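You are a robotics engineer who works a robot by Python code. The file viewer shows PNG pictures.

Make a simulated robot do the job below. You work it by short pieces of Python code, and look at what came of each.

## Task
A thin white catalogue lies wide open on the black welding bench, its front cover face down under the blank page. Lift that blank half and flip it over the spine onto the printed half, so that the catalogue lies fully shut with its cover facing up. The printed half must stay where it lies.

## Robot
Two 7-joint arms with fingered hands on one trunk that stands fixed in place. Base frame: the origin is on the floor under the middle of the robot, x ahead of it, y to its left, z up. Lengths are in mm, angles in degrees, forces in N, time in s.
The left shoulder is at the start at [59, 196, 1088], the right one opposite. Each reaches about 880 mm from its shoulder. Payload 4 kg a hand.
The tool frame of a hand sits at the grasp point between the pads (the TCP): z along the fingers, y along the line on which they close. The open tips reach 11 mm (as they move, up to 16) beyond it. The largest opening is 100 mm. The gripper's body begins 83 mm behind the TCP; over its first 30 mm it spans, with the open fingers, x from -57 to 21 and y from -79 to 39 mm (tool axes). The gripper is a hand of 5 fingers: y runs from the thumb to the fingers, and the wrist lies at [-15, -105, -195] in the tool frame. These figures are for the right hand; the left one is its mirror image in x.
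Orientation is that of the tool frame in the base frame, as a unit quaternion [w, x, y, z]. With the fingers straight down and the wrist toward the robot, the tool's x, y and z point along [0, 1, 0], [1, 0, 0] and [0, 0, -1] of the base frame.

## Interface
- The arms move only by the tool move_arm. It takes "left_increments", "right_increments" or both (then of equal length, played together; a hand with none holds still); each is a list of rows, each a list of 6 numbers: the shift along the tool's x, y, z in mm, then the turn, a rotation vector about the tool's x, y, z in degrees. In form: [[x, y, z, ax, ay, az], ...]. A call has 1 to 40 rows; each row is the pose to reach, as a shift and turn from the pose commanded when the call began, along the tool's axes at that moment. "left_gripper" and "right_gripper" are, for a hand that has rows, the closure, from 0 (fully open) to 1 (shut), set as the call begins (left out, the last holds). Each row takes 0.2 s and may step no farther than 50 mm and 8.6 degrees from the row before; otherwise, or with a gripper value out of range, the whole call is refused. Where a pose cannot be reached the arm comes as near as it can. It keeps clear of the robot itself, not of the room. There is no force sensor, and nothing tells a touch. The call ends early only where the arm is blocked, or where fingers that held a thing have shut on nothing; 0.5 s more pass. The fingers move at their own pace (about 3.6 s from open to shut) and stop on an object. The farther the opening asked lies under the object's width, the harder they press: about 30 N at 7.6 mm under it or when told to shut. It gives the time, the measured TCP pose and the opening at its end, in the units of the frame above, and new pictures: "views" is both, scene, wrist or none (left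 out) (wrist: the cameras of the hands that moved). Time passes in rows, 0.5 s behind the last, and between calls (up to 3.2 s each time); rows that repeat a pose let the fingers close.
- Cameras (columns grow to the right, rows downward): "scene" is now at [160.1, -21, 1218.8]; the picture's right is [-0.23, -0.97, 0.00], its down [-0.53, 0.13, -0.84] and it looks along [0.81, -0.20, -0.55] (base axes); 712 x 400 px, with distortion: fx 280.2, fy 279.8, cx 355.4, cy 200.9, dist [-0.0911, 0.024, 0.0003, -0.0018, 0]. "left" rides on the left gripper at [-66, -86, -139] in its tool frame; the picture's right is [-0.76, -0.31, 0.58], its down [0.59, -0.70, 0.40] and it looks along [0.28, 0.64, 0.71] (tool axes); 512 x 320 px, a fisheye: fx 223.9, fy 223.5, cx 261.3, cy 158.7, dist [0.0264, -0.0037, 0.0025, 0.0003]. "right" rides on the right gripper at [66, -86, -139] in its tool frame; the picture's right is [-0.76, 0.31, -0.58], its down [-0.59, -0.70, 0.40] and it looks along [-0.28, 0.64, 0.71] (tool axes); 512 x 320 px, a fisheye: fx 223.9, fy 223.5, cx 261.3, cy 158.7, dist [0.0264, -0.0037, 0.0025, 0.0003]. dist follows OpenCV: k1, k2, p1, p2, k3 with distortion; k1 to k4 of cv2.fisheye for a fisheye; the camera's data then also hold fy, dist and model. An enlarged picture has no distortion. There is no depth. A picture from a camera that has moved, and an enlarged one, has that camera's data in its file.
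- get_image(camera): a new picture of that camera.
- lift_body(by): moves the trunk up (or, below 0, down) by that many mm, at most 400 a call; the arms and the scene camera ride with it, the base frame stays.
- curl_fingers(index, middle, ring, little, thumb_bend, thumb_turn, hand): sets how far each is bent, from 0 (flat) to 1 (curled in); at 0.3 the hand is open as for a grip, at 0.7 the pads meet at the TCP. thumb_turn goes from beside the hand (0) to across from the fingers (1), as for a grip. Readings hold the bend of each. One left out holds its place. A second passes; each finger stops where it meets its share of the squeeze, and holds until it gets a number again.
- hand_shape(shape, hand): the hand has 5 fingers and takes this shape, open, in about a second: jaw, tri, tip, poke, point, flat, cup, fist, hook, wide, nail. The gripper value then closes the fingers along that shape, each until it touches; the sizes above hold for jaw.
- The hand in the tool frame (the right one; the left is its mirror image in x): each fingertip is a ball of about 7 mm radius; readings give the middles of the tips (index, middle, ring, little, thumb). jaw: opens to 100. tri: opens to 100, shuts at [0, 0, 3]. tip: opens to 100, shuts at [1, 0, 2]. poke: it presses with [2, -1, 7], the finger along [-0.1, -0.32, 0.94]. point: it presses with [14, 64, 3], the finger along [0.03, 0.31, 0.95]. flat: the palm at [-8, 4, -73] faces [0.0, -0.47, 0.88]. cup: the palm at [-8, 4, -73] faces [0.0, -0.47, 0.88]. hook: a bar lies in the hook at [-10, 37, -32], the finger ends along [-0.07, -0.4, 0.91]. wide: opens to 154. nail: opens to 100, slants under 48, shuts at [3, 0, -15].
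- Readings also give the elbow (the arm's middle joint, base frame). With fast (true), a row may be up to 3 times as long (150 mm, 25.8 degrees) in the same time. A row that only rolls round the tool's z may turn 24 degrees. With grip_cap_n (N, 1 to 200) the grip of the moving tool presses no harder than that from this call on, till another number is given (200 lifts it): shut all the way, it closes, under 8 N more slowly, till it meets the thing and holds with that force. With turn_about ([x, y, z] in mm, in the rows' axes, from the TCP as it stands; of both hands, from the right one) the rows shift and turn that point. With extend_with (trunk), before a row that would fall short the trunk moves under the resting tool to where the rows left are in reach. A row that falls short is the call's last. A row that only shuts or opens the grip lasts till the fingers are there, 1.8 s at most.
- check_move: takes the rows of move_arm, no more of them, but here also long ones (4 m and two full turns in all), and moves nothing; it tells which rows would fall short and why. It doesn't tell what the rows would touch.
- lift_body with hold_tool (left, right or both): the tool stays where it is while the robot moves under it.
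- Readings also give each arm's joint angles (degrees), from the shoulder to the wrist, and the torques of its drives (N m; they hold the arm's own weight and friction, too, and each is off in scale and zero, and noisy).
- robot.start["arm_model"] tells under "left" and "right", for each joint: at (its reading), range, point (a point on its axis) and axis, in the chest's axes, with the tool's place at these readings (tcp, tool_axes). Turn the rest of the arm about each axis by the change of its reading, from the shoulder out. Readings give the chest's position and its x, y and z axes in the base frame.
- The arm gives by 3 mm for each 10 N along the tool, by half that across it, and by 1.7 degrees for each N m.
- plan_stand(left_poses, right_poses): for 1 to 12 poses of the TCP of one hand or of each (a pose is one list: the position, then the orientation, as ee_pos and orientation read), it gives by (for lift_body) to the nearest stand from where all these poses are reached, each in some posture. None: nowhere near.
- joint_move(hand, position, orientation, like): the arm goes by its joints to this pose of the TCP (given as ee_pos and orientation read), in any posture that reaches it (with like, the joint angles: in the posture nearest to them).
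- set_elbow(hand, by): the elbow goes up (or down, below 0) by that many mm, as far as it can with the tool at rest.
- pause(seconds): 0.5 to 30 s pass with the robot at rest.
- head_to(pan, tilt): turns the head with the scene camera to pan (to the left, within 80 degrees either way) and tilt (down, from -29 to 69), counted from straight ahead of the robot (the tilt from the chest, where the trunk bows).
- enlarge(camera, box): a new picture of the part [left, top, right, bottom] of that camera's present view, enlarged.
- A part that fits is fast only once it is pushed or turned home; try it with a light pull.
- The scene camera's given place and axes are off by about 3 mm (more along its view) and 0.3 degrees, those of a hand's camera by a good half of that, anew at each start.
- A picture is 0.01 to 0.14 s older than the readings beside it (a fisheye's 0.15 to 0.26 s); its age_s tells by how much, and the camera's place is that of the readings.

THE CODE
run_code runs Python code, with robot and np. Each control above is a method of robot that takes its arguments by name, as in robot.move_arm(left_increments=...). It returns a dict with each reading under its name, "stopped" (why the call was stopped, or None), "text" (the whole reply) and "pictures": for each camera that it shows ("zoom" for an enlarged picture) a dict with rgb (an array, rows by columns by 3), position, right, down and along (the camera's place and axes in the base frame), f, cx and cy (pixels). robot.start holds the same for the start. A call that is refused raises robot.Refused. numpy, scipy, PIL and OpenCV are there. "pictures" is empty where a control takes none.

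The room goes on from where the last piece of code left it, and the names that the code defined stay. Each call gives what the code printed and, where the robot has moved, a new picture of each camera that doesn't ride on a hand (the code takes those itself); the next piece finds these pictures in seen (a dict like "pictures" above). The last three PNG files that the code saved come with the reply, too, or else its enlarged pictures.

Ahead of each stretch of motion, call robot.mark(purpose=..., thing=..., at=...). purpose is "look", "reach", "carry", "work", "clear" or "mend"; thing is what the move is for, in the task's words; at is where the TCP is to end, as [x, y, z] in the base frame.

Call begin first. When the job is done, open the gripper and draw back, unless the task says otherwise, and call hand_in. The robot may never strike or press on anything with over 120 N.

Request:
begin()

```text
The code runs in /workdir/runs/start0.
time_s: 0.0
left_ee_pos: [465.8, 106.4, 1262.0]
left_orientation: [-0.001, 0.708, 0.706, 0.0]
left_gripper_width: 99.8
left_shape: jaw
left_bend: [0.3, 0.3, 0.3, 0.3, 0.3, 0.98]
left_fingertips: [[-6.5, 55.0, 0.2], [10.7, 56.7, 4.2], [27.6, 58.4, 0.3], [43.3, 52.4, -21.6], [-0.2, -57.6, 3.1]]
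left_joint angles: [127.9, 33.2, -61.6, 97.3, 87.3, -115.2, 62.1]
left_joint torques: [13.48, -1.6, 6.29, -1.69, -0.63, 0.45, 0.13]
left_elbow: [315.3, 363.2, 1253.8]
right_ee_pos: [393.9, -327.5, 1232.6]
right_orientation: [0.001, 0.707, 0.707, 0.001]
right_gripper_width: 99.9
right_shape: jaw
right_bend: [0.3, 0.3, 0.3, 0.3, 0.3, 0.98]
right_fingertips: [[6.2, 54.5, -0.9], [-10.2, 56.5, 3.8], [-27.3, 57.4, -0.1], [-42.6, 53.3, -20.4], [-0.8, -57.4, 2.6]]
right_joint angles: [126.4, 68.4, -56.8, 108.7, 95.7, -115.2, 40.7]
right_joint torques: [9.22, -7.39, 3.86, -2.75, -0.25, 0.74, 0.14]
right_elbow: [182.9, -506.7, 1175.3]
trunk travel left (down, up): [-288.0, 459.0]
chest position: [39.8, -1.5, 1090.7]
chest axes: [[0.9912, -0.0002, -0.1321], [0.0002, 1.0, 0.0001], [0.1321, -0.0001, 0.9912]]
head pan, tilt: [-13.5, 33.1]
at 0 s; pictures: scene
```

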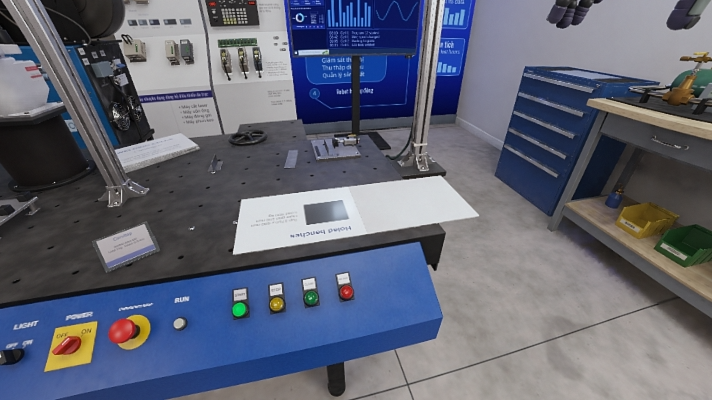

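```python
import numpy as np, cv2
from PIL import Image
s=robot.start
print(s.keys())
p=s['pictures']['scene']
print({k:v for k,v in p.items() if k!='rgb'})
print(s['arm_model'])
z1=robot.enlarge(camera='scene',box=[220,140,500,300])
z2=robot.enlarge(camera='scene',box=[380,160,500,260])
z3=robot.enlarge(camera='scene',box=[290,165,410,255])
for z in (z1,z2,z3): print({k:(v if k!='rgb' else v.shape) for k,v in z['pictures']['zoom'].items()})
```

```text
dict_keys(['stopped', 'text', 'time_s', 'left_ee_pos', 'left_orientation', 'left_gripper_width', 'left_shape', 'left_bend', 'left_fingertips', 'left_joint angles', 'left_joint torques', 'left_elbow', 'right_ee_pos', 'right_orientation', 'right_gripper_width', 'right_shape', 'right_bend', 'right_fingertips', 'right_joint angles', 'right_joint torques', 'right_elbow', 'trunk travel left (down, up)', 'chest position', 'chest axes', 'head pan, tilt', 'pictures', 'arm_model'])
{'position': array([ 160.1,  -21. , 1218.8]), 'right': array([-0.2341, -0.9722,  0.    ]), 'down': array([-0.5318,  0.128 , -0.8371]), 'along': array([ 0.8138, -0.196 , -0.547 ]), 'f': 280.2, 'cx': 355.4, 'cy': 200.9, 'fy': 279.8, 'dist': array([-0.0911,  0.024 ,  0.0003, -0.0018,  0.    ]), 'model': 'radial', 'age_s': 0.018}
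{'left': {'at': [127.94, 33.16, -61.6, 97.27, 87.31, -115.17, 62.09], 'range': [[-66.0, 170.0], [-23.0, 147.0], [-147.0, 147.0], [2.0, 144.0], [-164.0, 164.0], [-115.0, 115.0], [-172.0, 172.0]], 'point': [[19.5, 125.3, 0.2], [19.5, 196.3, 0.2], [87.5, 252.6, 53.3], [248.7, 361.6, 197.4], [269.2, 294.2, 276.4], [269.8, 121.9, 405.7], [308.4, 121.9, 366.5]], 'axis': [[0.0, -1.0, 0.0001], [-0.6151, 0.0001, 0.7884], [-0.6601, -0.547, -0.5149], [0.7462, -0.3982, -0.5335], [-0.0026, 0.7997, -0.6004], [-0.63, -0.4676, -0.62], [-0.7018, 0.0009, 0.7124]], 'slides': [False, False, False, False, False, False, False], 'tcp': [399.7, 106.7, 226.3], 'tool_axes': [[0.001, 1.0, -0.0003], [0.9913, -0.0009, 0.1317], [0.1317, -0.0004, -0.9913]]}, 'right': {'at': [126.42, 68.36, -56.84, 108.72, 95.65, -115.17, 40.74], 'range': [[-66.0, 170.0], [-23.0, 147.0], [-147.0, 147.0], [2.0, 144.0], [-164.0, 164.0], [-115.0, 115.0], [-172.0, 172.0]], 'point': [[19.5, -125.1, 0.3], [19.5, -196.1, 0.3], [50.1, -291.8, 22.8], [130.5, -505.7, 102.9], [161.2, -469.6, 197.5], [202.1, -342.4, 366.5], [240.7, -342.4, 327.3]], 'axis': [[0.0, -1.0, 0.0001], [0.594, -0.0001, -0.8045], [0.2967, -0.9295, 0.2191], [-0.9063, -0.2017, 0.3714], [0.1899, 0.5907, 0.7842], [0.465, -0.7576, 0.4581], [0.7019, 0.0001, -0.7123]], 'slides': [False, False, False, False, False, False, False], 'tcp': [332.1, -327.3, 187.1], 'tool_axes': [[-0.0002, 1.0, -0.0001], [0.9913, 0.0002, 0.1319], [0.1319, 0.0, -0.9913]]}}
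{'position': array([ 160.1,  -21. , 1218.8]), 'right': array([-0.2341, -0.9722,  0.    ]), 'down': array([-0.5318,  0.128 , -0.8371]), 'along': array([ 0.8138, -0.196 , -0.547 ]), 'f': 672.2, 'cx': 342.8, 'cy': 150.7, 'age_s': 0.018, 'rgb': (398, 712, 3)}
{'position': array([ 160.1,  -21. , 1218.8]), 'right': array([-0.2341, -0.9722,  0.    ]), 'down': array([-0.5318,  0.128 , -0.8371]), 'along': array([ 0.8138, -0.196 , -0.547 ]), 'f': 1081.9, 'cx': 20.4, 'cy': 162.4, 'age_s': 0.018, 'rgb': (398, 712, 3)}
{'position': array([ 160.1,  -21. , 1218.8]), 'right': array([-0.2341, -0.9722,  0.    ]), 'down': array([-0.5318,  0.128 , -0.8371]), 'along': array([ 0.8138, -0.196 , -0.547 ]), 'f': 1228.2, 'cx': 379.5, 'cy': 158.5, 'age_s': 0.018, 'rgb': (398, 712, 3)}
at 0 s; pictures: 002_zoom.png, 003_zoom.png, 004_zoom.png
```

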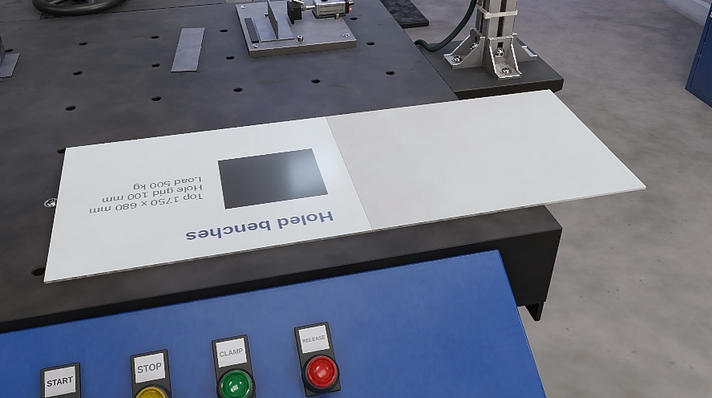

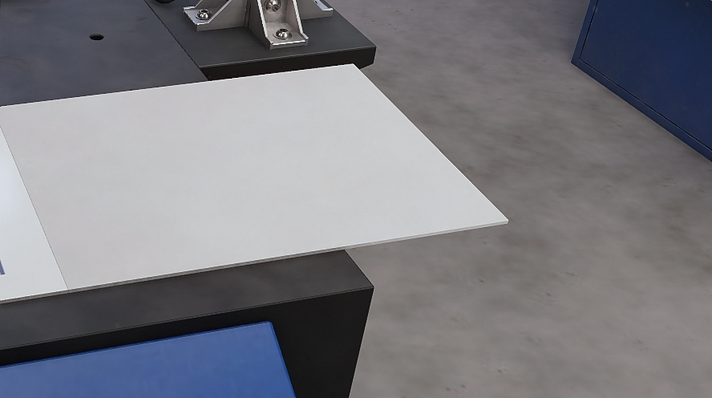

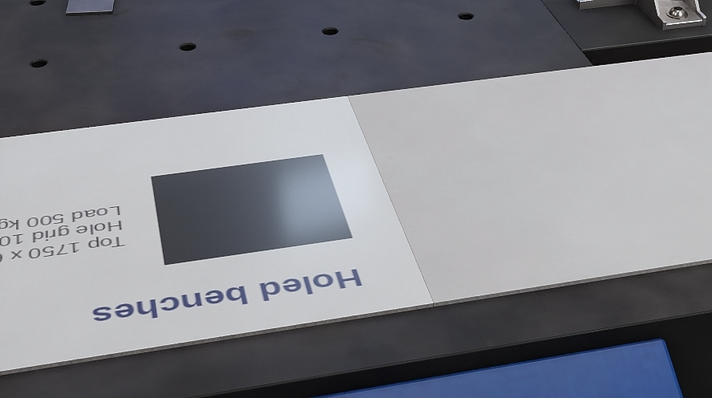

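```python
def ray(p,u,v):
    if 'dist' in p:
        K=np.array([[p['f'],0,p['cx']],[0,p['fy'],p['cy']],[0,0,1]])
        pts=np.array([[[u,v]]],float)
        if p['model']=='radial': x,y=cv2.undistortPoints(pts,K,np.array(p['dist']))[0,0]
        else: x,y=cv2.fisheye.undistortPoints(pts,K,np.array(p['dist']))[0,0]
    else:
        x=(u-p['cx'])/p['f'];y=(v-p['cy'])/p['f']
    d=np.array(p['along'])+x*np.array(p['right'])+y*np.array(p['down'])
    return np.array(p['position'],float),d/np.linalg.norm(d)
def onz(p,u,v,z):
    o,d=ray(p,u,v); return o+d*(z-o[2])/d[2]
def proj(p,P):
    P=np.atleast_2d(np.array(P,float))-p['position']
    c=np.stack([P@p['right'],P@p['down'],P@p['along']],1)
    if 'dist' in p:
        K=np.array([[p['f'],0,p['cx']],[0,p['fy'],p['cy']],[0,0,1]])
        if p['model']=='radial': return cv2.projectPoints(c,np.zeros(3),np.zeros(3),K,np.array(p['dist']))[0][:,0]
        return cv2.fisheye.projectPoints(c[:,None,:],np.zeros(3),np.zeros(3),K,np.array(p['dist']))[0][:,0]
    return np.stack([p['cx']+p['f']*c[:,0]/c[:,2],p['cy']+p['f']*c[:,1]/c[:,2]],1)
np.set_printoptions(precision=1,suppress=True,linewidth=160)
Z1=z1['pictures']['zoom'];Z2=z2['pictures']['zoom'];Z3=z3['pictures']['zoom']
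pts={'LN':(44,281),'LF':(66,148),'SN':(371,229),'SF':(326,116.5),'RN':(646,186),'RF':(549,90),'tabcorner':(562,229)}
for z in (750,800,850,900):
    print(z)
    Q={k:onz(Z1,*v,z) for k,v in pts.items()}
    for k in Q: print('  ',k,Q[k])
    print('  lens',[round(np.linalg.norm(Q[a]-Q[b]),1) for a,b in [('LN','LF'),('SN','SF'),('RN','RF'),('LN','SN'),('LF','SF'),('SN','RN'),('SF','RF')]])
    H=[onz(Z3,*h,z) for h in [(38.5,63.5),(187.5,47),(330,31),(465.5,16)]]
    print('  holes',[round(np.linalg.norm(H[i+1]-H[i]),1) for i in range(3)],H[3]-H[0])
```

```text
750
   LN [698.6 151.5 750. ]
   LF [946.8 154.8 750. ]
   SN [ 699.8 -182.4  750. ]
   SF [ 947.  -186.6  750. ]
   RN [ 699.8 -519.   750. ]
   RF [ 945.7 -524.   750. ]
   tabcorner [ 651.5 -383.3  750. ]
  lens [np.float64(248.2), np.float64(247.2), np.float64(246.0), np.float64(333.9), np.float64(341.4), np.float64(336.6), np.float64(337.4)]
  holes [np.float64(117.6), np.float64(117.9), np.float64(117.3)] [   1.  -352.9    0. ]
800
   LN [641.2 133.1 800. ]
   LF [862.9 136.  800. ]
   SN [ 642.3 -165.2  800. ]
   SF [ 863.1 -169.   800. ]
   RN [ 642.2 -465.9  800. ]
   RF [ 861.9 -470.3  800. ]
   tabcorner [ 599.  -344.7  800. ]
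  lens [np.float64(221.7), np.float64(220.9), np.float64(219.8), np.float64(298.3), np.float64(305.0), np.float64(300.7), np.float64(301.4)]
  holes [np.float64(105.1), np.float64(105.4), np.float64(104.8)] [   0.9 -315.3    0. ]
850
   LN [583.8 114.7 850. ]
   LF [779.  117.3 850. ]
   SN [ 584.7 -148.   850. ]
   SF [ 779.2 -151.3  850. ]
   RN [ 584.6 -412.8  850. ]
   RF [ 778.2 -416.7  850. ]
   tabcorner [ 546.6 -306.   850. ]
  lens [np.float64(195.3), np.float64(194.5), np.float64(193.5), np.float64(262.7), np.float64(268.6), np.float64(264.8), np.float64(265.4)]
  holes [np.float64(92.5), np.float64(92.8), np.float64(92.3)] [   0.8 -277.6    0. ]
900
   LN [526.3  96.3 900. ]
   LF [695.1  98.5 900. ]
   SN [ 527.1 -130.7  900. ]
   SF [ 695.2 -133.6  900. ]
   RN [ 527.1 -359.7  900. ]
   RF [ 694.4 -363.   900. ]
   tabcorner [ 494.2 -267.4  900. ]
  lens [np.float64(168.8), np.float64(168.1), np.float64(167.3), np.float64(227.0), np.float64(232.2), np.float64(228.9), np.float64(229.4)]
  holes [np.float64(80.0), np.float64(80.2), np.float64(79.8)] [   0.7 -240.     0. ]
at 0 s; pictures: none, as the robot has not moved
```

```python
L0=robot.get_image(camera='left')['pictures']['left']
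R0=robot.get_image(camera='right')['pictures']['right']
for n,q in (('l',L0),('r',R0)):
    print({k:v for k,v in q.items() if k!='rgb'})
    Image.fromarray(q['rgb']).resize((1024,640),Image.LANCZOS).save(n+'.png')
```

```text
{'position': array([ 380.3,   41.1, 1400.8]), 'right': array([-0.3, -0.8, -0.6]), 'down': array([-0.7,  0.6, -0.4]), 'along': array([ 0.6,  0.3, -0.7]), 'f': 223.9, 'cx': 261.3, 'cy': 158.7, 'fy': 223.5, 'dist': array([ 0., -0.,  0.,  0.]), 'model': 'fisheye', 'age_s': 0.187}
{'position': array([ 309.4, -261.3, 1370.3]), 'right': array([ 0.3, -0.8,  0.6]), 'down': array([-0.7, -0.6, -0.4]), 'along': array([ 0.6, -0.3, -0.7]), 'f': 223.9, 'cx': 261.3, 'cy': 158.7, 'fy': 223.5, 'dist': array([ 0., -0.,  0.,  0.]), 'model': 'fisheye', 'age_s': 0.192}
at 0 s; pictures: l.png, r.png
```

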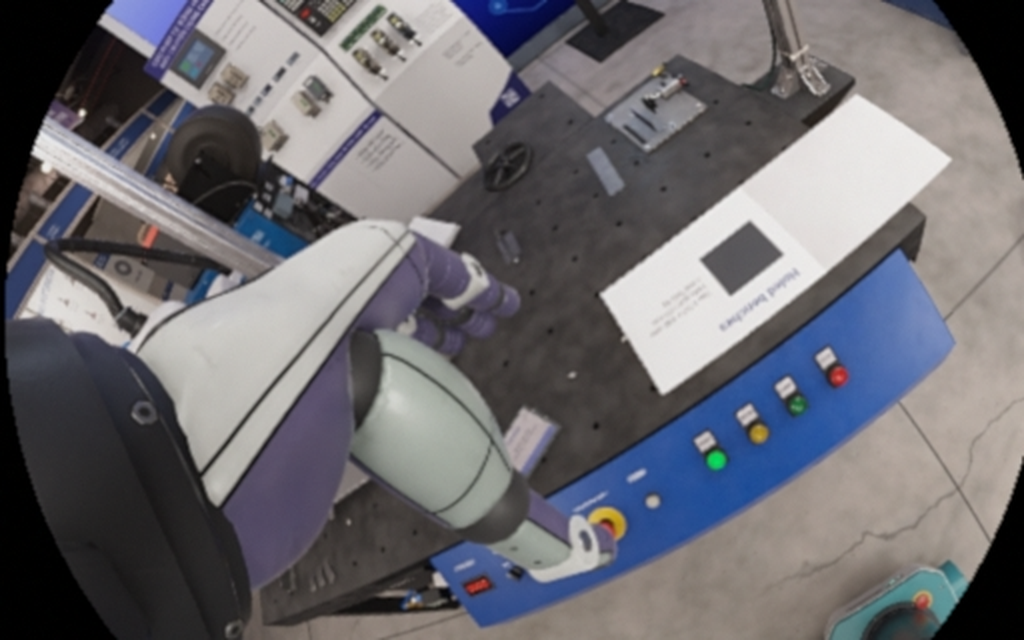

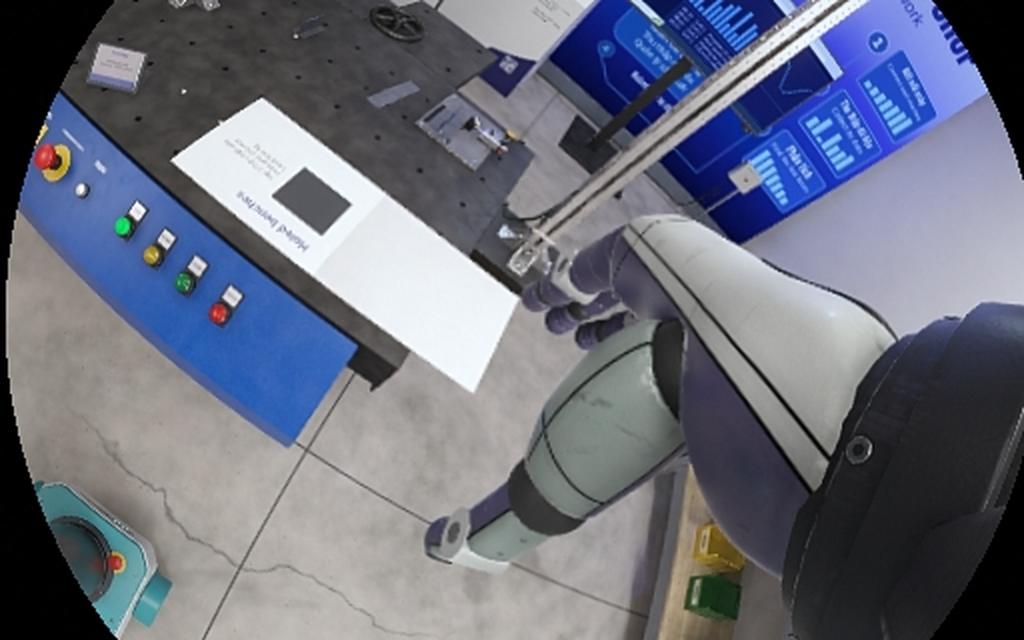

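```python
def tri(obs):
    A=np.zeros((3,3));b=np.zeros(3);rs=[ray(p,*uv) for p,uv in obs]
    for o,d in rs:
        M=np.eye(3)-np.outer(d,d);A+=M;b+=M@o
    X=np.linalg.solve(A,b)
    return X,np.array([np.linalg.norm(np.cross(X-o,d)) for o,d in rs])
h=lambda u,v:((u+.5)/2-.5,(v+.5)/2-.5)
Lp={'LN':h(662,394),'LF':h(600,294),'SN':h(824,271),'SF':h(742,185),'RN':h(951,159),'RF':h(857,94),'tabcorner':h(926,216)}
Rp={'LN':h(171,160),'LF':h(262,97),'SN':h(313,276),'SF':h(386,195),'RN':h(474,393),'RF':h(519,297),'tabcorner':h(391,372)}
for k in pts:
    print(k,*tri([(Z1,pts[k]),(L0,Lp[k]),(R0,Rp[k])]))
print('red btn',*tri([(Z1,(322,371)),(L0,h(838,376)),(R0,h(219,313))]))
print('panel corner back',*tri([(Z1,(499,250)),(L0,h(901,249)),(R0,h(358,346))]))
print('panel corner front',*tri([(p,(442,317)),(L0,h(955,342)),(R0,h(290,446))]))
print('post plate corner',*tri([(Z1,(563,79)),(L0,h(855,77))]))
for uv in [(205,68),(375,45),(290,45),(345,250),(373,288)]: print(uv,onz(Z2,*uv,820))
a=robot.enlarge(camera='right',box=[140,80,280,210])
b=robot.enlarge(camera='left',box=[360,10,500,150])
c=robot.enlarge(camera='scene',box=[340,0,560,200])
```

```text
LN [637.8 129.6 801.7] [2.7 1.5 1.8]
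LF [847.7 130.6 808.1] [2.2 1.3 1.4]
SN [ 639.9 -166.4  800. ] [2.2 0.5 1.9]
SF [ 838.6 -167.7  815.2] [4.  3.7 1. ]
RN [ 635.4 -461.4  805.5] [1.3 0.7 0.6]
RF [ 841.  -459.2  813.8] [2.6 2.4 1.4]
tabcorner [ 590.3 -338.9  808.7] [0.8 5.8 5.5]
red btn [519.4 -91.2 762.2] [1.3 1.8 1.8]
panel corner back [ 592.8 -279.3  793.3] [2.2 2.6 2.3]
panel corner front [ 447.  -277.7  710.3] [3.9 4.7 6.3]
post plate corner [ 879.9 -502.1  804.8] [2.3 2.3]
(205, 68) [ 850.3 -334.9  820. ]
(375, 45) [ 854.9 -483.1  820. ]
(290, 45) [ 871.  -416.3  820. ]
(345, 250) [ 614.5 -330.6  820. ]
(373, 288) [ 578.5 -329.3  820. ]
at 0 s; pictures: 007_zoom.png, 008_zoom.png, 009_zoom.png
```

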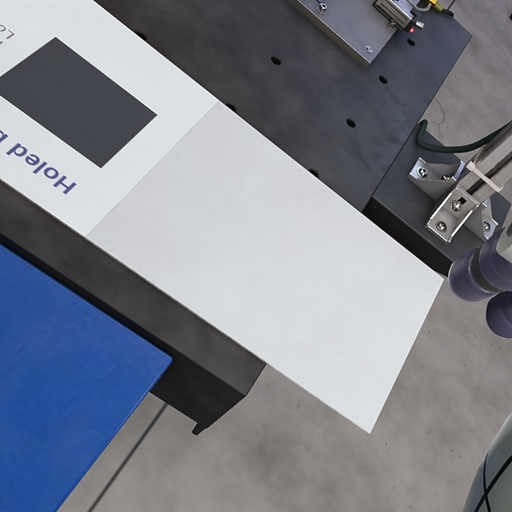

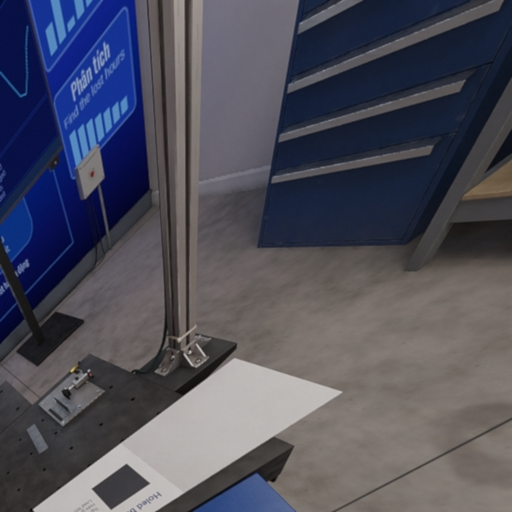

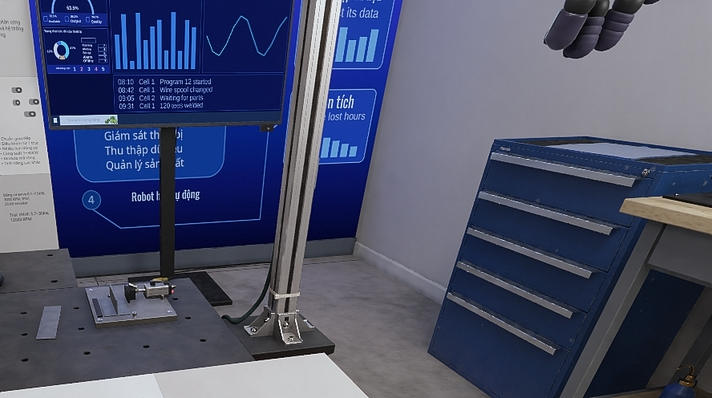

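```python
Zr1=a['pictures']['zoom']
Zr2=robot.enlarge(camera='right',box=[70,30,210,160])['pictures']['zoom']
Zl1=robot.enlarge(camera='left',box=[350,30,490,160])['pictures']['zoom']
Zl2=robot.enlarge(camera='left',box=[285,75,425,215])['pictures']['zoom']
```

```text
at 0 s; pictures: 010_zoom.png, 011_zoom.png, 012_zoom.png
```

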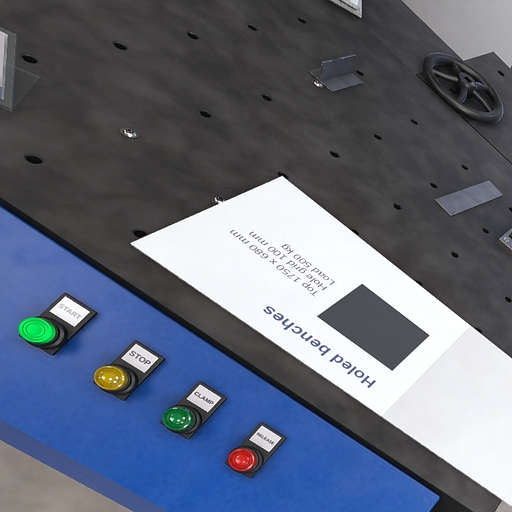

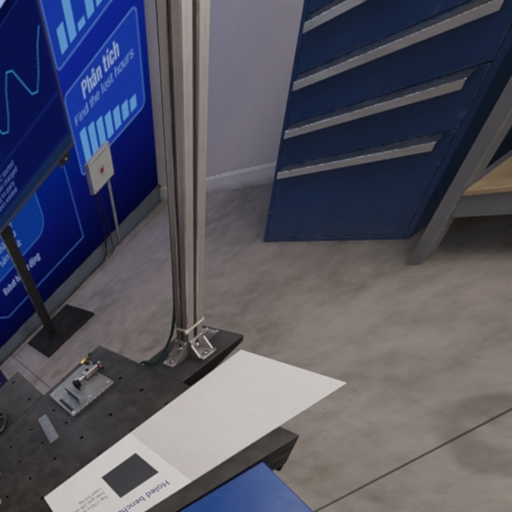

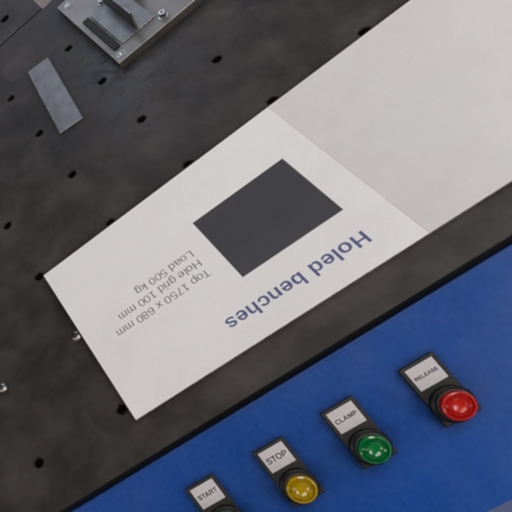

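```python
from scipy.optimize import least_squares
from scipy.spatial.transform import Rotation as Rot
obs=[('s',Z1,'LN',(44,281)),('s',Z1,'LF',(66,148)),('s',Z3,'SN',(433.5,303)),('s',Z3,'SF',(347.5,96.5)),('s',Z2,'RN',(508.5,220)),('s',Z2,'RF',(353,64)),
('s',Z3,'P1',(151,177)),('s',Z3,'P2',(323,154.5)),('s',Z3,'P3',(352,238)),('s',Z3,'P4',(163.5,264.5)),
('r',Zr1,'SN',(87,236)),('r',Zr1,'SF',(218,100)),('r',Zr1,'RN',(370,432)),('r',Zr1,'RF',(443.5,279)),
('r',Zr1,'P2',(55,37.5)),('r',Zr1,'P3',(157,115)),('r',Zr1,'P4x',(101,168)),
('r',Zr2,'LN',(131,243)),('r',Zr2,'LF',(282,176)),('r',Zr2,'P1',(362,284)),('r',Zr2,'P2',(429,335.5)),('r',Zr2,'P3',(392,371.5)),('r',Zr2,'P4',(317.5,316)),
('l',Zl2,'LN',(137,419)),('l',Zl2,'LF',(43,275.5)),('l',Zl2,'SN',(428,232.5)),('l',Zl2,'SF',(270,107)),('l',Zl1,'RN',(346,382.5)),('l',Zl1,'RF',(240.5,350)),
('l',Zl2,'P1',(192.5,222.5)),('l',Zl2,'P2',(282.5,158.5)),('l',Zl2,'P3',(343.5,209)),('l',Zl2,'P4',(243,277))]
obs=[o for o in obs if not(o[1] is Zr1 and o[2].startswith('P'))]
def adj(p,e):
    q=dict(p);Rm=Rot.from_rotvec(np.radians(e[3:])).as_matrix()
    q['position']=p['position']+e[:3]
    for k in('right','down','along'): q[k]=Rm@p[k]
    return q
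def model(x):
    cx,cy,z,yaw,W,Ln,dz=x[:7]
    c,s_=np.cos(np.radians(yaw)),np.sin(np.radians(yaw));ex=np.array([c,s_,0]);ey=np.array([-s_,c,0]);C=np.array([cx,cy,z])
    M={'SN':C-ex*W/2,'SF':C+ex*W/2}
    for a_,b_ in(('N','SN'),('F','SF')):
        M['L'+a_]=M[b_]+ey*Ln;M['R'+a_]=M[b_]-ey*Ln+[0,0,dz]
    for i in range(4): M['P%d'%(i+1)]=np.array([x[7+2*i],x[8+2*i],z])
    return M
def res(x):
    M=model(x);E={'s':x[15:21],'r':x[21:27],'l':x[27:33]};r=[]
    for c,P,k,uv in obs: r+=list((proj(adj(P,E[c]),M[k])[0]-uv)/0.7)
    for c,sc in(('s',1),('r',.7),('l',.7)): r+=list(E[c][:3]/(3*sc))+list(E[c][3:]/(.3*sc))
    r.append(x[6]/2)
    return np.array(r)
x0=np.r_[740,-165,805,0,210,297,0,780,-40,780,-140,690,-140,690,-40,np.zeros(18)]
sol=least_squares(res,x0)
np.set_printoptions(precision=2)
print(sol.x[:7],sol.x[15:].reshape(3,6),np.sqrt(np.diag(np.linalg.inv(sol.jac.T@sol.jac)))[:7]);print(res(sol.x))
M=model(sol.x);print(M)
zt=sol.x[2]-3
for uv in [(205,68),(375,45),(290,45),(345,250),(373,288)]: print(uv,onz(adj(Z2,sol.x[15:21]),*uv,zt))
e=robot.enlarge(camera='scene',box=[440,195,490,230])
e=robot.enlarge(camera='scene',box=[345,215,395,250])
```

```text
[ 743.25 -168.81  790.62    0.02  214.28  300.9    -0.11] [[ 1.14 -2.13  1.31 -0.01  1.12  0.01]
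 [-1.99 -0.11  0.45 -0.13  0.52 -0.02]
 [ 1.43  1.16 -1.09  0.13  0.34  0.07]] [4.75 2.05 5.57 0.14 2.12 2.86 0.71]
[-0.9  -0.34  0.87  0.36 -0.17 -1.47 -0.35  0.55  1.04 -0.35 -0.83  0.93 -0.18 -0.2  -0.4   0.44  0.46  0.22  0.45  0.27 -1.32  0.16  1.05  1.28  1.31 -0.22
 -1.45 -0.84 -1.43 -0.88  0.81  1.61  0.58 -0.08  1.2   0.26  0.49 -1.01 -0.61  0.02 -1.83 -0.88  2.87 -0.51  1.89 -1.05 -2.94  1.46  1.11 -0.32 -0.41  0.99
  0.32  0.6   0.01  0.21 -0.17  0.62 -0.65 -0.47  0.38 -0.71  0.44 -0.02  3.73  0.03 -0.95 -0.05  0.21 -0.6   2.46 -0.08  0.68  0.55 -0.52  0.63  1.62  0.33
 -0.06]
{'SN': array([ 636.1 , -168.85,  790.62]), 'SF': array([ 850.39, -168.77,  790.62]), 'LN': array([635.99, 132.05, 790.62]), 'RN': array([ 636.22, -469.75,  790.5 ]), 'LF': array([850.27, 132.14, 790.62]), 'RF': array([ 850.5 , -469.67,  790.5 ]), 'P1': array([786.36, -32.85, 790.62]), 'P2': array([ 786.12, -139.11,  790.62]), 'P3': array([ 699.54, -138.86,  790.62]), 'P4': array([700.06, -32.69, 790.62])}
(205, 68) [ 877.17 -352.44  787.62]
(375, 45) [ 881.93 -507.83  787.62]
(290, 45) [ 898.22 -437.45  787.62]
(345, 250) [ 635.12 -351.68  787.62]
(373, 288) [ 597.62 -350.83  787.62]
at 0 s; pictures: 013_zoom.png, 014_zoom.png
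```

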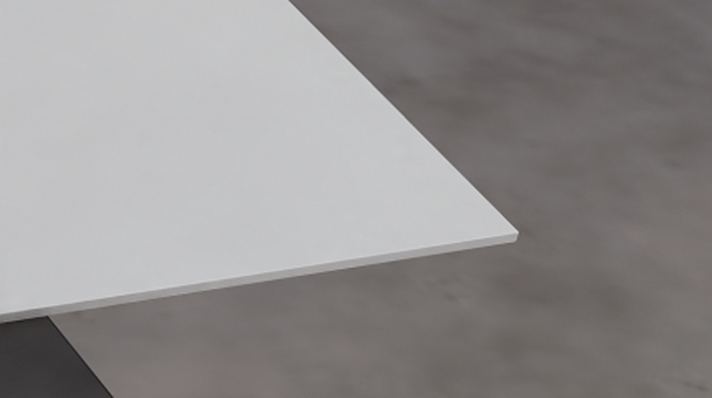

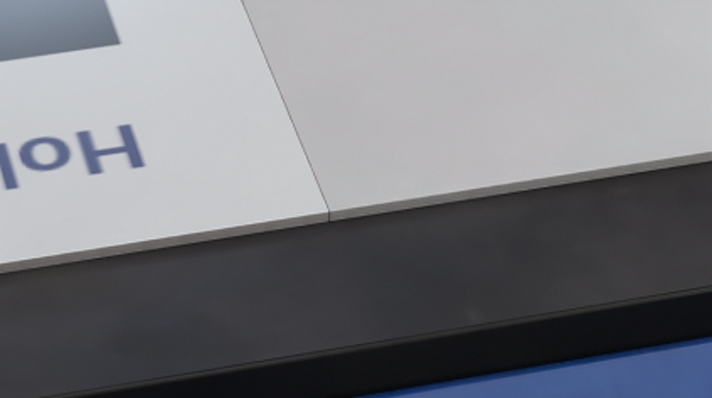

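```python
AM=s['arm_model']['right']
def fk(q,rd=s,full=False):
    Rm=np.eye(3);t=np.zeros(3);P=[]
    for i in range(7):
        pt=np.array(AM['point'][i]);ax=np.array(AM['axis'][i]);ax=ax/np.linalg.norm(ax)
        P.append(Rm@pt+t)
        Ri=Rot.from_rotvec(ax*np.radians(q[i]-AM['at'][i])).as_matrix()
        t=Rm@(pt-Ri@pt)+t;Rm=Rm@Ri
    C=np.array(rd['chest axes']).T;c=np.array(rd['chest position'])
    pos=C@(Rm@np.array(AM['tcp'])+t)+c;Rt=C@Rm@np.array(AM['tool_axes']).T
    if full: return pos,Rt,[C@x+c for x in P]
    return pos,Rt
q0=np.array(s['right_joint angles']);print(fk(q0,full=True))
lo,hi=np.array(AM['range']).T
def ik(pos,Rt,qi,w=0.02,rd=s):
    def f(q):
        a,b=fk(q,rd)
        return np.r_[a-pos,np.degrees(Rot.from_matrix(b@Rt.T).as_rotvec())*3,w*(q-qi)]
    r=least_squares(f,np.clip(qi,lo+.5,hi-.5),bounds=(lo,hi))
    return r.x,np.linalg.norm(r.fun[:6])
HY,HZ,XN=-167.,797.,635.
def pose(th,beta,r=255,x=655,n=0,gam=0):
    t=np.radians(th);er=np.array([0,-np.cos(t),np.sin(t)]);en=np.array([0,np.sin(t),np.cos(t)]);ex=np.array([1.,0,0])
    b=np.radians(beta);z=np.cos(b)*ex+np.sin(b)*en;y=-np.sin(b)*ex+np.cos(b)*en
    Rt=Rot.from_rotvec(en*np.radians(gam)).as_matrix()@np.stack([np.cross(y,z),y,z],1)
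    return np.array([x,HY,HZ])+r*er+n*en,Rt
def quat(Rt):
    q=Rot.from_matrix(Rt).as_quat();return [float(q[3]),*map(float,q[:3])]
def R_of(qw): return Rot.from_quat([*qw[1:],qw[0]]).as_matrix()
np.set_printoptions(precision=1)
for seed in ([40,30,-20,60,90,50,0],[40,30,-20,60,-90,-50,170],[40,30,-20,60,-90,-50,-170],[60,50,-60,60,150,-50,0]):
    q=np.array(seed,float);print('seed',seed)
    for th in range(0,176,25):
        P,Rt=pose(th,-15+50*th/175)
        q,e=ik(P,Rt,q);J=fk(q,full=True)[2]
        print(th,q,round(e,1),'elbow',J[3],'wrist',J[5])
```

```text
(array([ 393.36, -329.16, 1232.21]), array([[-0.,  1., -0.],
       [ 1.,  0.,  0.],
       [ 0., -0., -1.]]), [array([  59.14, -126.6 , 1088.41]), array([  59.13, -197.6 , 1088.4 ]), array([  92.36, -293.34, 1106.61]), array([ 182.47, -507.35, 1175.27]), array([ 225.4 , -471.37, 1265.02]), array([ 288.34, -344.37, 1427.27]), array([ 321.39, -344.35, 1383.29])])
seed [40, 30, -20, 60, 90, 50, 0]
0 [ 24.9  51.4 -36.6  73.6  67.7  44.3 -11.3] 0.0 elbow [ 150.2 -454.3  877.5] wrist [ 439.4 -437.1  745.8]
25 [ 26.4  60.3 -33.4  86.5  61.7  38.4 -27.7] 0.0 elbow [ 142.7 -487.3  921.7] wrist [ 447.5 -444.6  840.8]
50 [ 35.4  66.2 -35.7  97.5  50.2  26.3 -36.1] 0.0 elbow [ 153.1 -504.4  963.1] wrist [ 458.7 -419.4  937.8]
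75 [ 63.8  68.6 -58.9 105.4  30.1  12.1 -29.6] 0.0 elbow [ 191.8 -507.8 1018.5] wrist [ 473.  -359.  1025.2]
100 [ 113.2   58.9 -109.9  108.3   24.3    2.7  -25.4] 0.0 elbow [ 256.  -476.8 1132.8] wrist [ 490.1 -265.9 1088.6]
125 [ 119.1   40.4 -114.3  104.2   84.   -16.9  -88.5] 0.1 elbow [ 323.6 -398.8 1179.5] wrist [ 509.8 -149.1 1114.2]
150 [ 117.8   19.1 -117.5   91.9   90.2  -34.5  -96. ] 0.0 elbow [ 376.5 -284.7 1190.5] wrist [ 531.8  -25.1 1091.5]
175 [ 108.9   -1.4 -121.7   70.1   96.3  -53.6 -107.4] 0.0 elbow [ 398.  -163.2 1140. ] wrist [ 555.6   84.8 1017.8]
seed [40, 30, -20, 60, -90, -50, 170]
0 [  25.4   51.8  -37.8   73.6 -111.3  -44.8  168.4] 0.0 elbow [ 151.4 -455.7  879.7] wrist [ 439.5 -437.1  745.8]
25 [  27.1   60.7  -34.7   86.5 -117.3  -39.   151.9] 0.0 elbow [ 143.6 -488.6  924.4] wrist [ 447.5 -444.6  840.8]
50 [  36.1   66.5  -36.7   97.5 -128.9  -26.7  143.3] 0.0 elbow [ 153.6 -505.2  965.3] wrist [ 458.8 -419.3  937.8]
75 [  64.2   68.7  -59.5  105.4 -149.1  -12.2  149.7] 0.0 elbow [ 191.9 -508.  1019.4] wrist [ 473.  -359.  1025.1]
100 [ 113.3   58.9 -110.1  108.3 -155.    -2.7  153.9] 0.0 elbow [ 256.  -476.8 1133.1] wrist [ 490.2 -265.9 1088.6]
125 [ 119.1   40.4 -114.2  104.2  -95.9   16.9   91.4] 0.1 elbow [ 323.6 -398.9 1179.3] wrist [ 509.7 -149.1 1114.2]
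150 [ 117.8   19.2 -117.5   91.8  -89.8   34.5   84. ] 0.0 elbow [ 376.5 -284.7 1190.3] wrist [ 531.8  -25.2 1091.5]
175 [ 108.9   -1.4 -121.6   70.1  -83.7   53.7   72.6] 0.0 elbow [ 398.  -163.2 1139.9] wrist [ 555.6   84.8 1017.8]
seed [40, 30, -20, 60, -90, -50, -170]
0 [  16.4   36.1   -7.1   73.6 -150.4  -30.8 -172. ] 0.0 elbow [ 131.9 -396.6  816.8] wrist [ 439.5 -437.1  745.8]
25 [  17.7   46.    -6.5   85.3 -164.   -26.6 -172. ] 12.8 elbow [ 131.  -442.1  856.5] wrist [ 448.7 -457.7  847.5]
50 [  34.4   65.9  -27.4   95.5 -164.   -21.1 -172. ] 37.4 elbow [ 152.  -505.2  964.2] wrist [ 464.5 -445.4  972.6]
75 [ 105.6   71.1 -100.3  103.8 -164.   -11.7 -172. ] 49.4 elbow [ 198.2 -512.5 1102.3] wrist [ 481.5 -368.5 1084.9]
100 [ 138.4   48.4 -135.1  106.7 -164.    -3.6 -172. ] 45.5 elbow [ 257.8 -440.1 1231.3] wrist [ 496.  -247.7 1144.6]
125 [ 142.9   21.4 -145.2  102.5 -164.    -2.  -172. ] 27.9 elbow [ 306.  -306.4 1302.6] wrist [ 511.  -124.2 1141.3]
150 [ 135.9    3.8 -147.    96.1 -164.     0.5 -172. ] 36.9 elbow [ 344.4 -204.  1281.5] wrist [ 516.5  -30.9 1077.4]
175 [ 124.    -2.9 -147.    90.4 -164.     4.7 -172. ] 106.1 elbow [ 376.7 -163.9 1217.7] wrist [512.4   9.9 988.2]
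seed [60, 50, -60, 60, 150, -50, 0]
0 [ 39.1  58.3 -63.6  73.6  84.7  55.4 -14.9] 0.0 elbow [ 177.1 -475.2  921.9] wrist [ 439.4 -437.1  745.9]
25 [ 44.3  67.5 -61.7  86.5  77.3  49.1 -33.5] 0.0 elbow [ 163.8 -504.5  971.9] wrist [ 447.5 -444.6  840.8]
50 [ 53.2  71.9 -60.4  97.5  65.9  34.1 -45.7] 0.0 elbow [ 163.5 -515.7 1007.1] wrist [ 458.7 -419.4  937.8]
75 [ 73.4  70.2 -71.1 105.4  46.2  14.6 -43.2] 0.0 elbow [ 193.7 -510.9 1038.8] wrist [ 473.  -359.  1025.2]
100 [ 114.7   58.6 -111.8  108.3   39.1    3.2  -39.7] 0.0 elbow [ 256.2 -476.  1137.2] wrist [ 490.1 -265.9 1088.7]
125 [ 120.2   40.  -115.7  104.2   84.4  -15.9  -88.2] 0.1 elbow [ 323.1 -397.2 1184.2] wrist [ 509.8 -149.1 1114.2]
150 [ 118.6   18.8 -118.6   91.9   90.9  -33.6  -96. ] 0.0 elbow [ 375.7 -282.8 1194.3] wrist [ 531.8  -25.1 1091.5]
175 [ 109.4   -1.7 -122.5   70.1   97.2  -53.  -107.4] 0.0 elbow [ 397.5 -161.6 1142.4] wrist [ 555.6   84.8 1017.8]
at 0 s; pictures: none, as the robot has not moved
```

```python
from scipy.spatial.transform import Slerp
cmd=(np.array(s['right_ee_pos'],float),R_of(s['right_orientation']))
def rows_of(poses,c=None):
    P0,R0_=c or cmd
    return [[*map(float,R0_.T@(P-P0)),*map(float,np.degrees(Rot.from_matrix(R0_.T@Rt).as_rotvec()))] for P,Rt in poses]
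def steps(poses,c=None):
    L=[c or cmd]+list(poses)
    return max(np.linalg.norm(b[0]-a[0]) for a,b in zip(L,L[1:])),max(np.degrees(Rot.from_matrix(a[1].T@b[1]).magnitude()) for a,b in zip(L,L[1:]))
ease=lambda u:u*u*(3-2*u)
pre=pose(0,-15,r=250,x=585)
def bez(Ps,u): return (1-u)**3*Ps[0]+3*u*(1-u)**2*Ps[1]+3*u*u*(1-u)*Ps[2]+u**3*Ps[3]
B=[cmd[0],cmd[0]+[60,-50,-150],pre[0]+[-70,0,70],pre[0]]
sl=Slerp([0,1],Rot.from_matrix([cmd[1],pre[1]]))
N=20
app=[(bez(B,ease(i/N)),sl(ease(i/N)).as_matrix()) for i in range(1,N+1)]
print(steps(app))
q=q0.copy()
for P,Rt in app[1::2]:
    q,e=ik(P,Rt,q);J=fk(q,full=True)[2];print(P,q,round(e,1),J[3],J[5])
arc=[pose(th,-15+45*th/172,r=250,x=658) for th in np.linspace(0,172,19)]
r=robot.check_move(right_increments=rows_of(app+arc));print(r['text'])
print('wood table',onz(p,588,101,900),onz(p,548,228,0))
```

```text
(np.float64(40.406701129179204), np.float64(5.594134422454041))
[ 398.9 -331.7 1219.9] [ 124.6   71.   -56.8  111.7   94.4 -111.5   40.4] 0.0 [ 172.4 -513.9 1164.8] [ 286.1 -346.8 1410.5]
[ 412.7 -342.7 1183.9] [ 119.8   79.1  -58.2  119.1   90.9 -100.3   38.9] 0.0 [ 136.6 -529.7 1137.3] [ 281.5 -357.8 1362.5]
[ 433.  -358.1 1128.3] [114.   91.2 -64.6 128.4  83.4 -80.6  38. ] 0.0 [  75.  -541.3 1106.7] [ 277.2 -373.2 1285.9]
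[ 458.  -375.1 1059. ] [108.4 102.4 -78.3 135.6  65.9 -55.4  42. ] 0.0 [  14.2 -539.2 1086.1] [ 276.9 -390.2 1186.6]
[ 485.7 -391.   984.8] [ 111.4  106.7 -104.1  135.6   29.   -34.    61.2] 0.0 [  -7.4 -534.8 1064.4] [ 283.4 -406.1 1075.2]
[ 514.  -403.6  915.8] [ 140.2  110.3 -147.   127.4  -19.4  -24.8   90.6] 0.1 [   0.2 -525.2  999.6] [ 298.2 -418.7  965.7]
[ 540.8 -411.8  860.6] [ 112.9   86.7 -147.   114.4  -65.9  -53.8  146.9] 0.0 [ 100.7 -539.3 1073.3] [ 319.5 -426.8  871.5]
[ 563.4 -415.8  823.3] [  96.9   71.9 -144.6  101.3  -68.3  -75.1  158. ] 0.0 [ 182.  -518.4 1062. ] [ 342.9 -430.8  801.8]
[ 579.1 -416.9  803.2] [  88.    64.  -141.9   91.5  -67.4  -85.   162.9] 0.0 [ 219.9 -498.  1037. ] [ 361.9 -432.   760. ]
[ 585. -417.  797.] [  85.2   61.4 -140.8   87.7  -66.8  -87.9  164.5] 0.0 [ 230.9 -489.8 1026.4] [ 369.5 -432.1  745.8]
right hand would fall short: row 36 (row 36: joint 3 at its end (1 is at the shoulder); short by 17.0 mm and 4.0 degrees; another posture of the arm reaches the last pose; with extend_with the robot looks for a place from which the rows are in reach)
right fingertips at the last pose, as now bent (base frame): [[629.0, 81.0, 783.0], [632.0, 99.0, 781.0], [628.0, 115.0, 786.0], [612.0, 128.0, 802.0], [688.0, 74.0, 879.0]]
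wood table [ 1300.7 -1590.4   900. ] [ 1301.3 -1724.8     0. ]
at 0 s; pictures: scene
```

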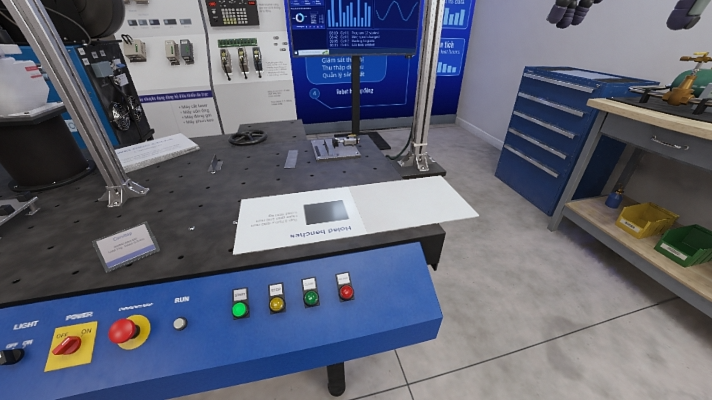

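```python
pre=pose(0,-15,r=250,x=572)
qg,e=ik(*pre,np.array([25,55,-45,88,72,46,-12.]));print(qg,e)
for u in np.linspace(0,1,11):
    P,Rt,J=fk(q0+(qg-q0)*u,full=True)
    print(round(u,1),P,'thumb',P+Rt@[0,-58,3],'index',P+Rt@[6,56,0],'cam',P+Rt@[66,-86,-139],'elbow',J[3])
```

```text
[ 12.9  63.4 -40.4  89.8  80.9  55.7 -20.3] 0.0052702205883863595
0.0 [ 393.4 -329.2 1232.2] thumb [ 335.4 -329.2 1229.3] index [ 449.4 -323.1 1232.2] cam [ 307.5 -263.3 1371.3] elbow [ 182.5 -507.3 1175.3]
0.1 [ 463.4 -297.1 1202.5] thumb [ 406.5 -305.6 1194.6] index [ 517.6 -282.6 1207.9] cam [ 358.9 -262.7 1340.2] elbow [ 199.1 -506.2 1150.6]
0.2 [ 525.7 -271.3 1169.1] thumb [ 471.2 -284.9 1154.3] index [ 577.  -251.9 1181.8] cam [ 405.4 -265.4 1297.8] elbow [ 210.7 -505.1 1122.8]
0.3 [ 579.8 -254.8 1131.9] thumb [ 528.5 -269.8 1109.2] index [ 627.7 -233.9 1152.7] cam [ 445.3 -270.5 1244.8] elbow [ 216.7 -503.9 1092.8]
0.4 [ 624.5 -249.4 1090.3] thumb [ 577.  -262.8 1059.7] index [ 668.8 -230.  1119.2] cam [ 476.8 -277.2 1182.4] elbow [ 216.8 -502.8 1061.7]
0.5 [ 657.8 -255.9 1044.1] thumb [ 614.8 -265.7 1006.3] index [ 698.  -240.  1080.2] cam [ 498.1 -285.3 1112.5] elbow [ 210.6 -501.6 1030.8]
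0.6 [ 677.2 -273.9  993.8] thumb [ 639.5 -279.2  950. ] index [ 712.8 -262.2 1035.9] cam [ 507.8 -294.6 1037.8] elbow [ 198.3 -500.5 1001.2]
0.7 [ 680.  -301.9  940.9] thumb [ 648.3 -303.   892.2] index [ 710.4 -294.1  987.7] cam [ 504.9 -305.5  961. ] elbow [ 180.2 -499.3  974.3]
0.8 [ 663.9 -337.2  888.1] thumb [ 638.8 -335.7  835.7] index [ 688.9 -332.   938.3] cam [ 488.7 -318.3  885.2] elbow [ 156.9 -498.1  951.2]
0.9 [ 627.8 -376.7  838.8] thumb [ 609.4 -374.8  783.7] index [ 647.3 -372.2  891.4] cam [ 458.8 -333.4  813.8] elbow [ 129.2 -496.9  932.8]
1.0 [ 572. -417.  797.] thumb [ 559.9 -417.   740.2] index [ 586.5 -411.   851.1] cam [ 415.5 -351.   749.9] elbow [  97.9 -495.7  920.2]
at 0 s; pictures: none, as the robot has not moved
```

```python
print({k:v for k,v in r.items() if k not in('pictures','text')})
def dbox(P,a,b): return np.linalg.norm(np.maximum(0,np.maximum(np.array(a)-P,P-np.array(b))))
boxes=[([630,-472,785],[850,135,805]),([590,-355,690],[1300,900,800]),([440,-290,650],[600,900,795])]
hp=np.array([[0,-66,8],[6,64,8],[-43,60,-15],[66,-86,-139],[-15,-105,-195],[10,-70,-60]])
for P1,b in [((500,-425,820),-15),((510,-425,840),-15),((520,-430,850),-15),((490,-420,830),-15),((510,-425,840),-25),((530,-425,870),-20)]:
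    Rt=pose(0,b)[1]
    for seed in ([15,65,-40,100,80,50,-20.],[5,45,-15,100,60,35,-10.]):
        qg,e=ik(np.array(P1,float),Rt,np.array(seed))
        dm=1e9;dev=0
        for u in np.linspace(0,1,41):
            P,R_=fk(q0+(qg-q0)*u)
            dm=min(dm,min(dbox(P+R_@k,*bx) for k in hp for bx in boxes))
            d=np.array(P1)-cmd[0];d/=np.linalg.norm(d);dev=max(dev,np.linalg.norm(np.cross(P-cmd[0],d)))
        print(P1,b,qg,round(e,2),'clear',round(dm),'dev',round(dev),'elbow',fk(qg,full=True)[2][3])
```

```text
{'stopped': None, 'right hand would fall short': 'row 36 (row 36: joint 3 at its end (1 is at the shoulder); short by 17.0 mm and 4.0 degrees; another posture of the arm reaches the last pose; with extend_with the robot looks for a place from which the rows are in reach)', 'right fingertips at the last pose, as now bent (base frame)': [[629.0, 81.0, 783.0], [632.0, 99.0, 781.0], [628.0, 115.0, 786.0], [612.0, 128.0, 802.0], [688.0, 74.0, 879.0]]}
(500, -425, 820) -15 [  1.1  76.7 -41.3 102.7  88.2  68.3 -22.9] 0.0 clear 23 dev 209 elbow [  70.6 -526.9  987.9]
(500, -425, 820) -15 [-19.4  50.5   2.2 102.7  60.1  39.9 -13.1] 0.01 clear 18 dev 240 elbow [ -12.5 -463.   880.8]
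(510, -425, 840) -15 [  2.8  78.8 -41.1 104.7  90.8  66.9 -23.9] 0.01 clear 33 dev 200 elbow [  74.6 -530.4 1000.5]
(510, -425, 840) -15 [-18.6  50.1   4.7 104.7  61.4  35.9 -14.2] 0.01 clear 28 dev 234 elbow [  -9.8 -462.7  879.4]
(520, -430, 850) -15 [  4.2  79.3 -40.5 104.4  91.6  65.2 -23.4] 0.01 clear 36 dev 195 elbow [  77.2 -531.2 1004.3]
(520, -430, 850) -15 [-16.9  50.7   5.2 104.4  62.2  34.2 -14.1] 0.01 clear 32 dev 229 elbow [  -2.6 -465.   880.2]
(490, -420, 830) -15 [  0.7  79.6 -43.  106.1  90.2  70.8 -24.5] 0.01 clear 35 dev 206 elbow [  71.2 -531.4 1004. ]
(490, -420, 830) -15 [-22.5  49.3   5.6 106.1  60.   38.1 -14. ] 0.01 clear 30 dev 242 elbow [ -25.8 -459.6  881.4]
(510, -425, 840) -25 [  6.1  86.5 -45.4 111.1 101.4  60.8 -27.2] 0.01 clear 54 dev 178 elbow [  79.2 -538.8 1045.2]
(510, -425, 840) -25 [-20.6  45.   14.6 111.1  64.5  16.  -18.5] 0.01 clear 46 dev 227 elbow [ -27.  -445.7  865.4]
(530, -425, 870) -20 [  7.7  84.6 -42.1 109.7  99.8  60.4 -27. ] 0.01 clear 55 dev 175 elbow [  81.7 -537.4 1036. ]
(530, -425, 870) -20 [-16.   46.5  12.4 109.7  65.4  19.1 -18.8] 0.01 clear 50 dev 221 elbow [  -6.1 -451.2  864.5]
at 0 s; pictures: none, as the robot has not moved
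```

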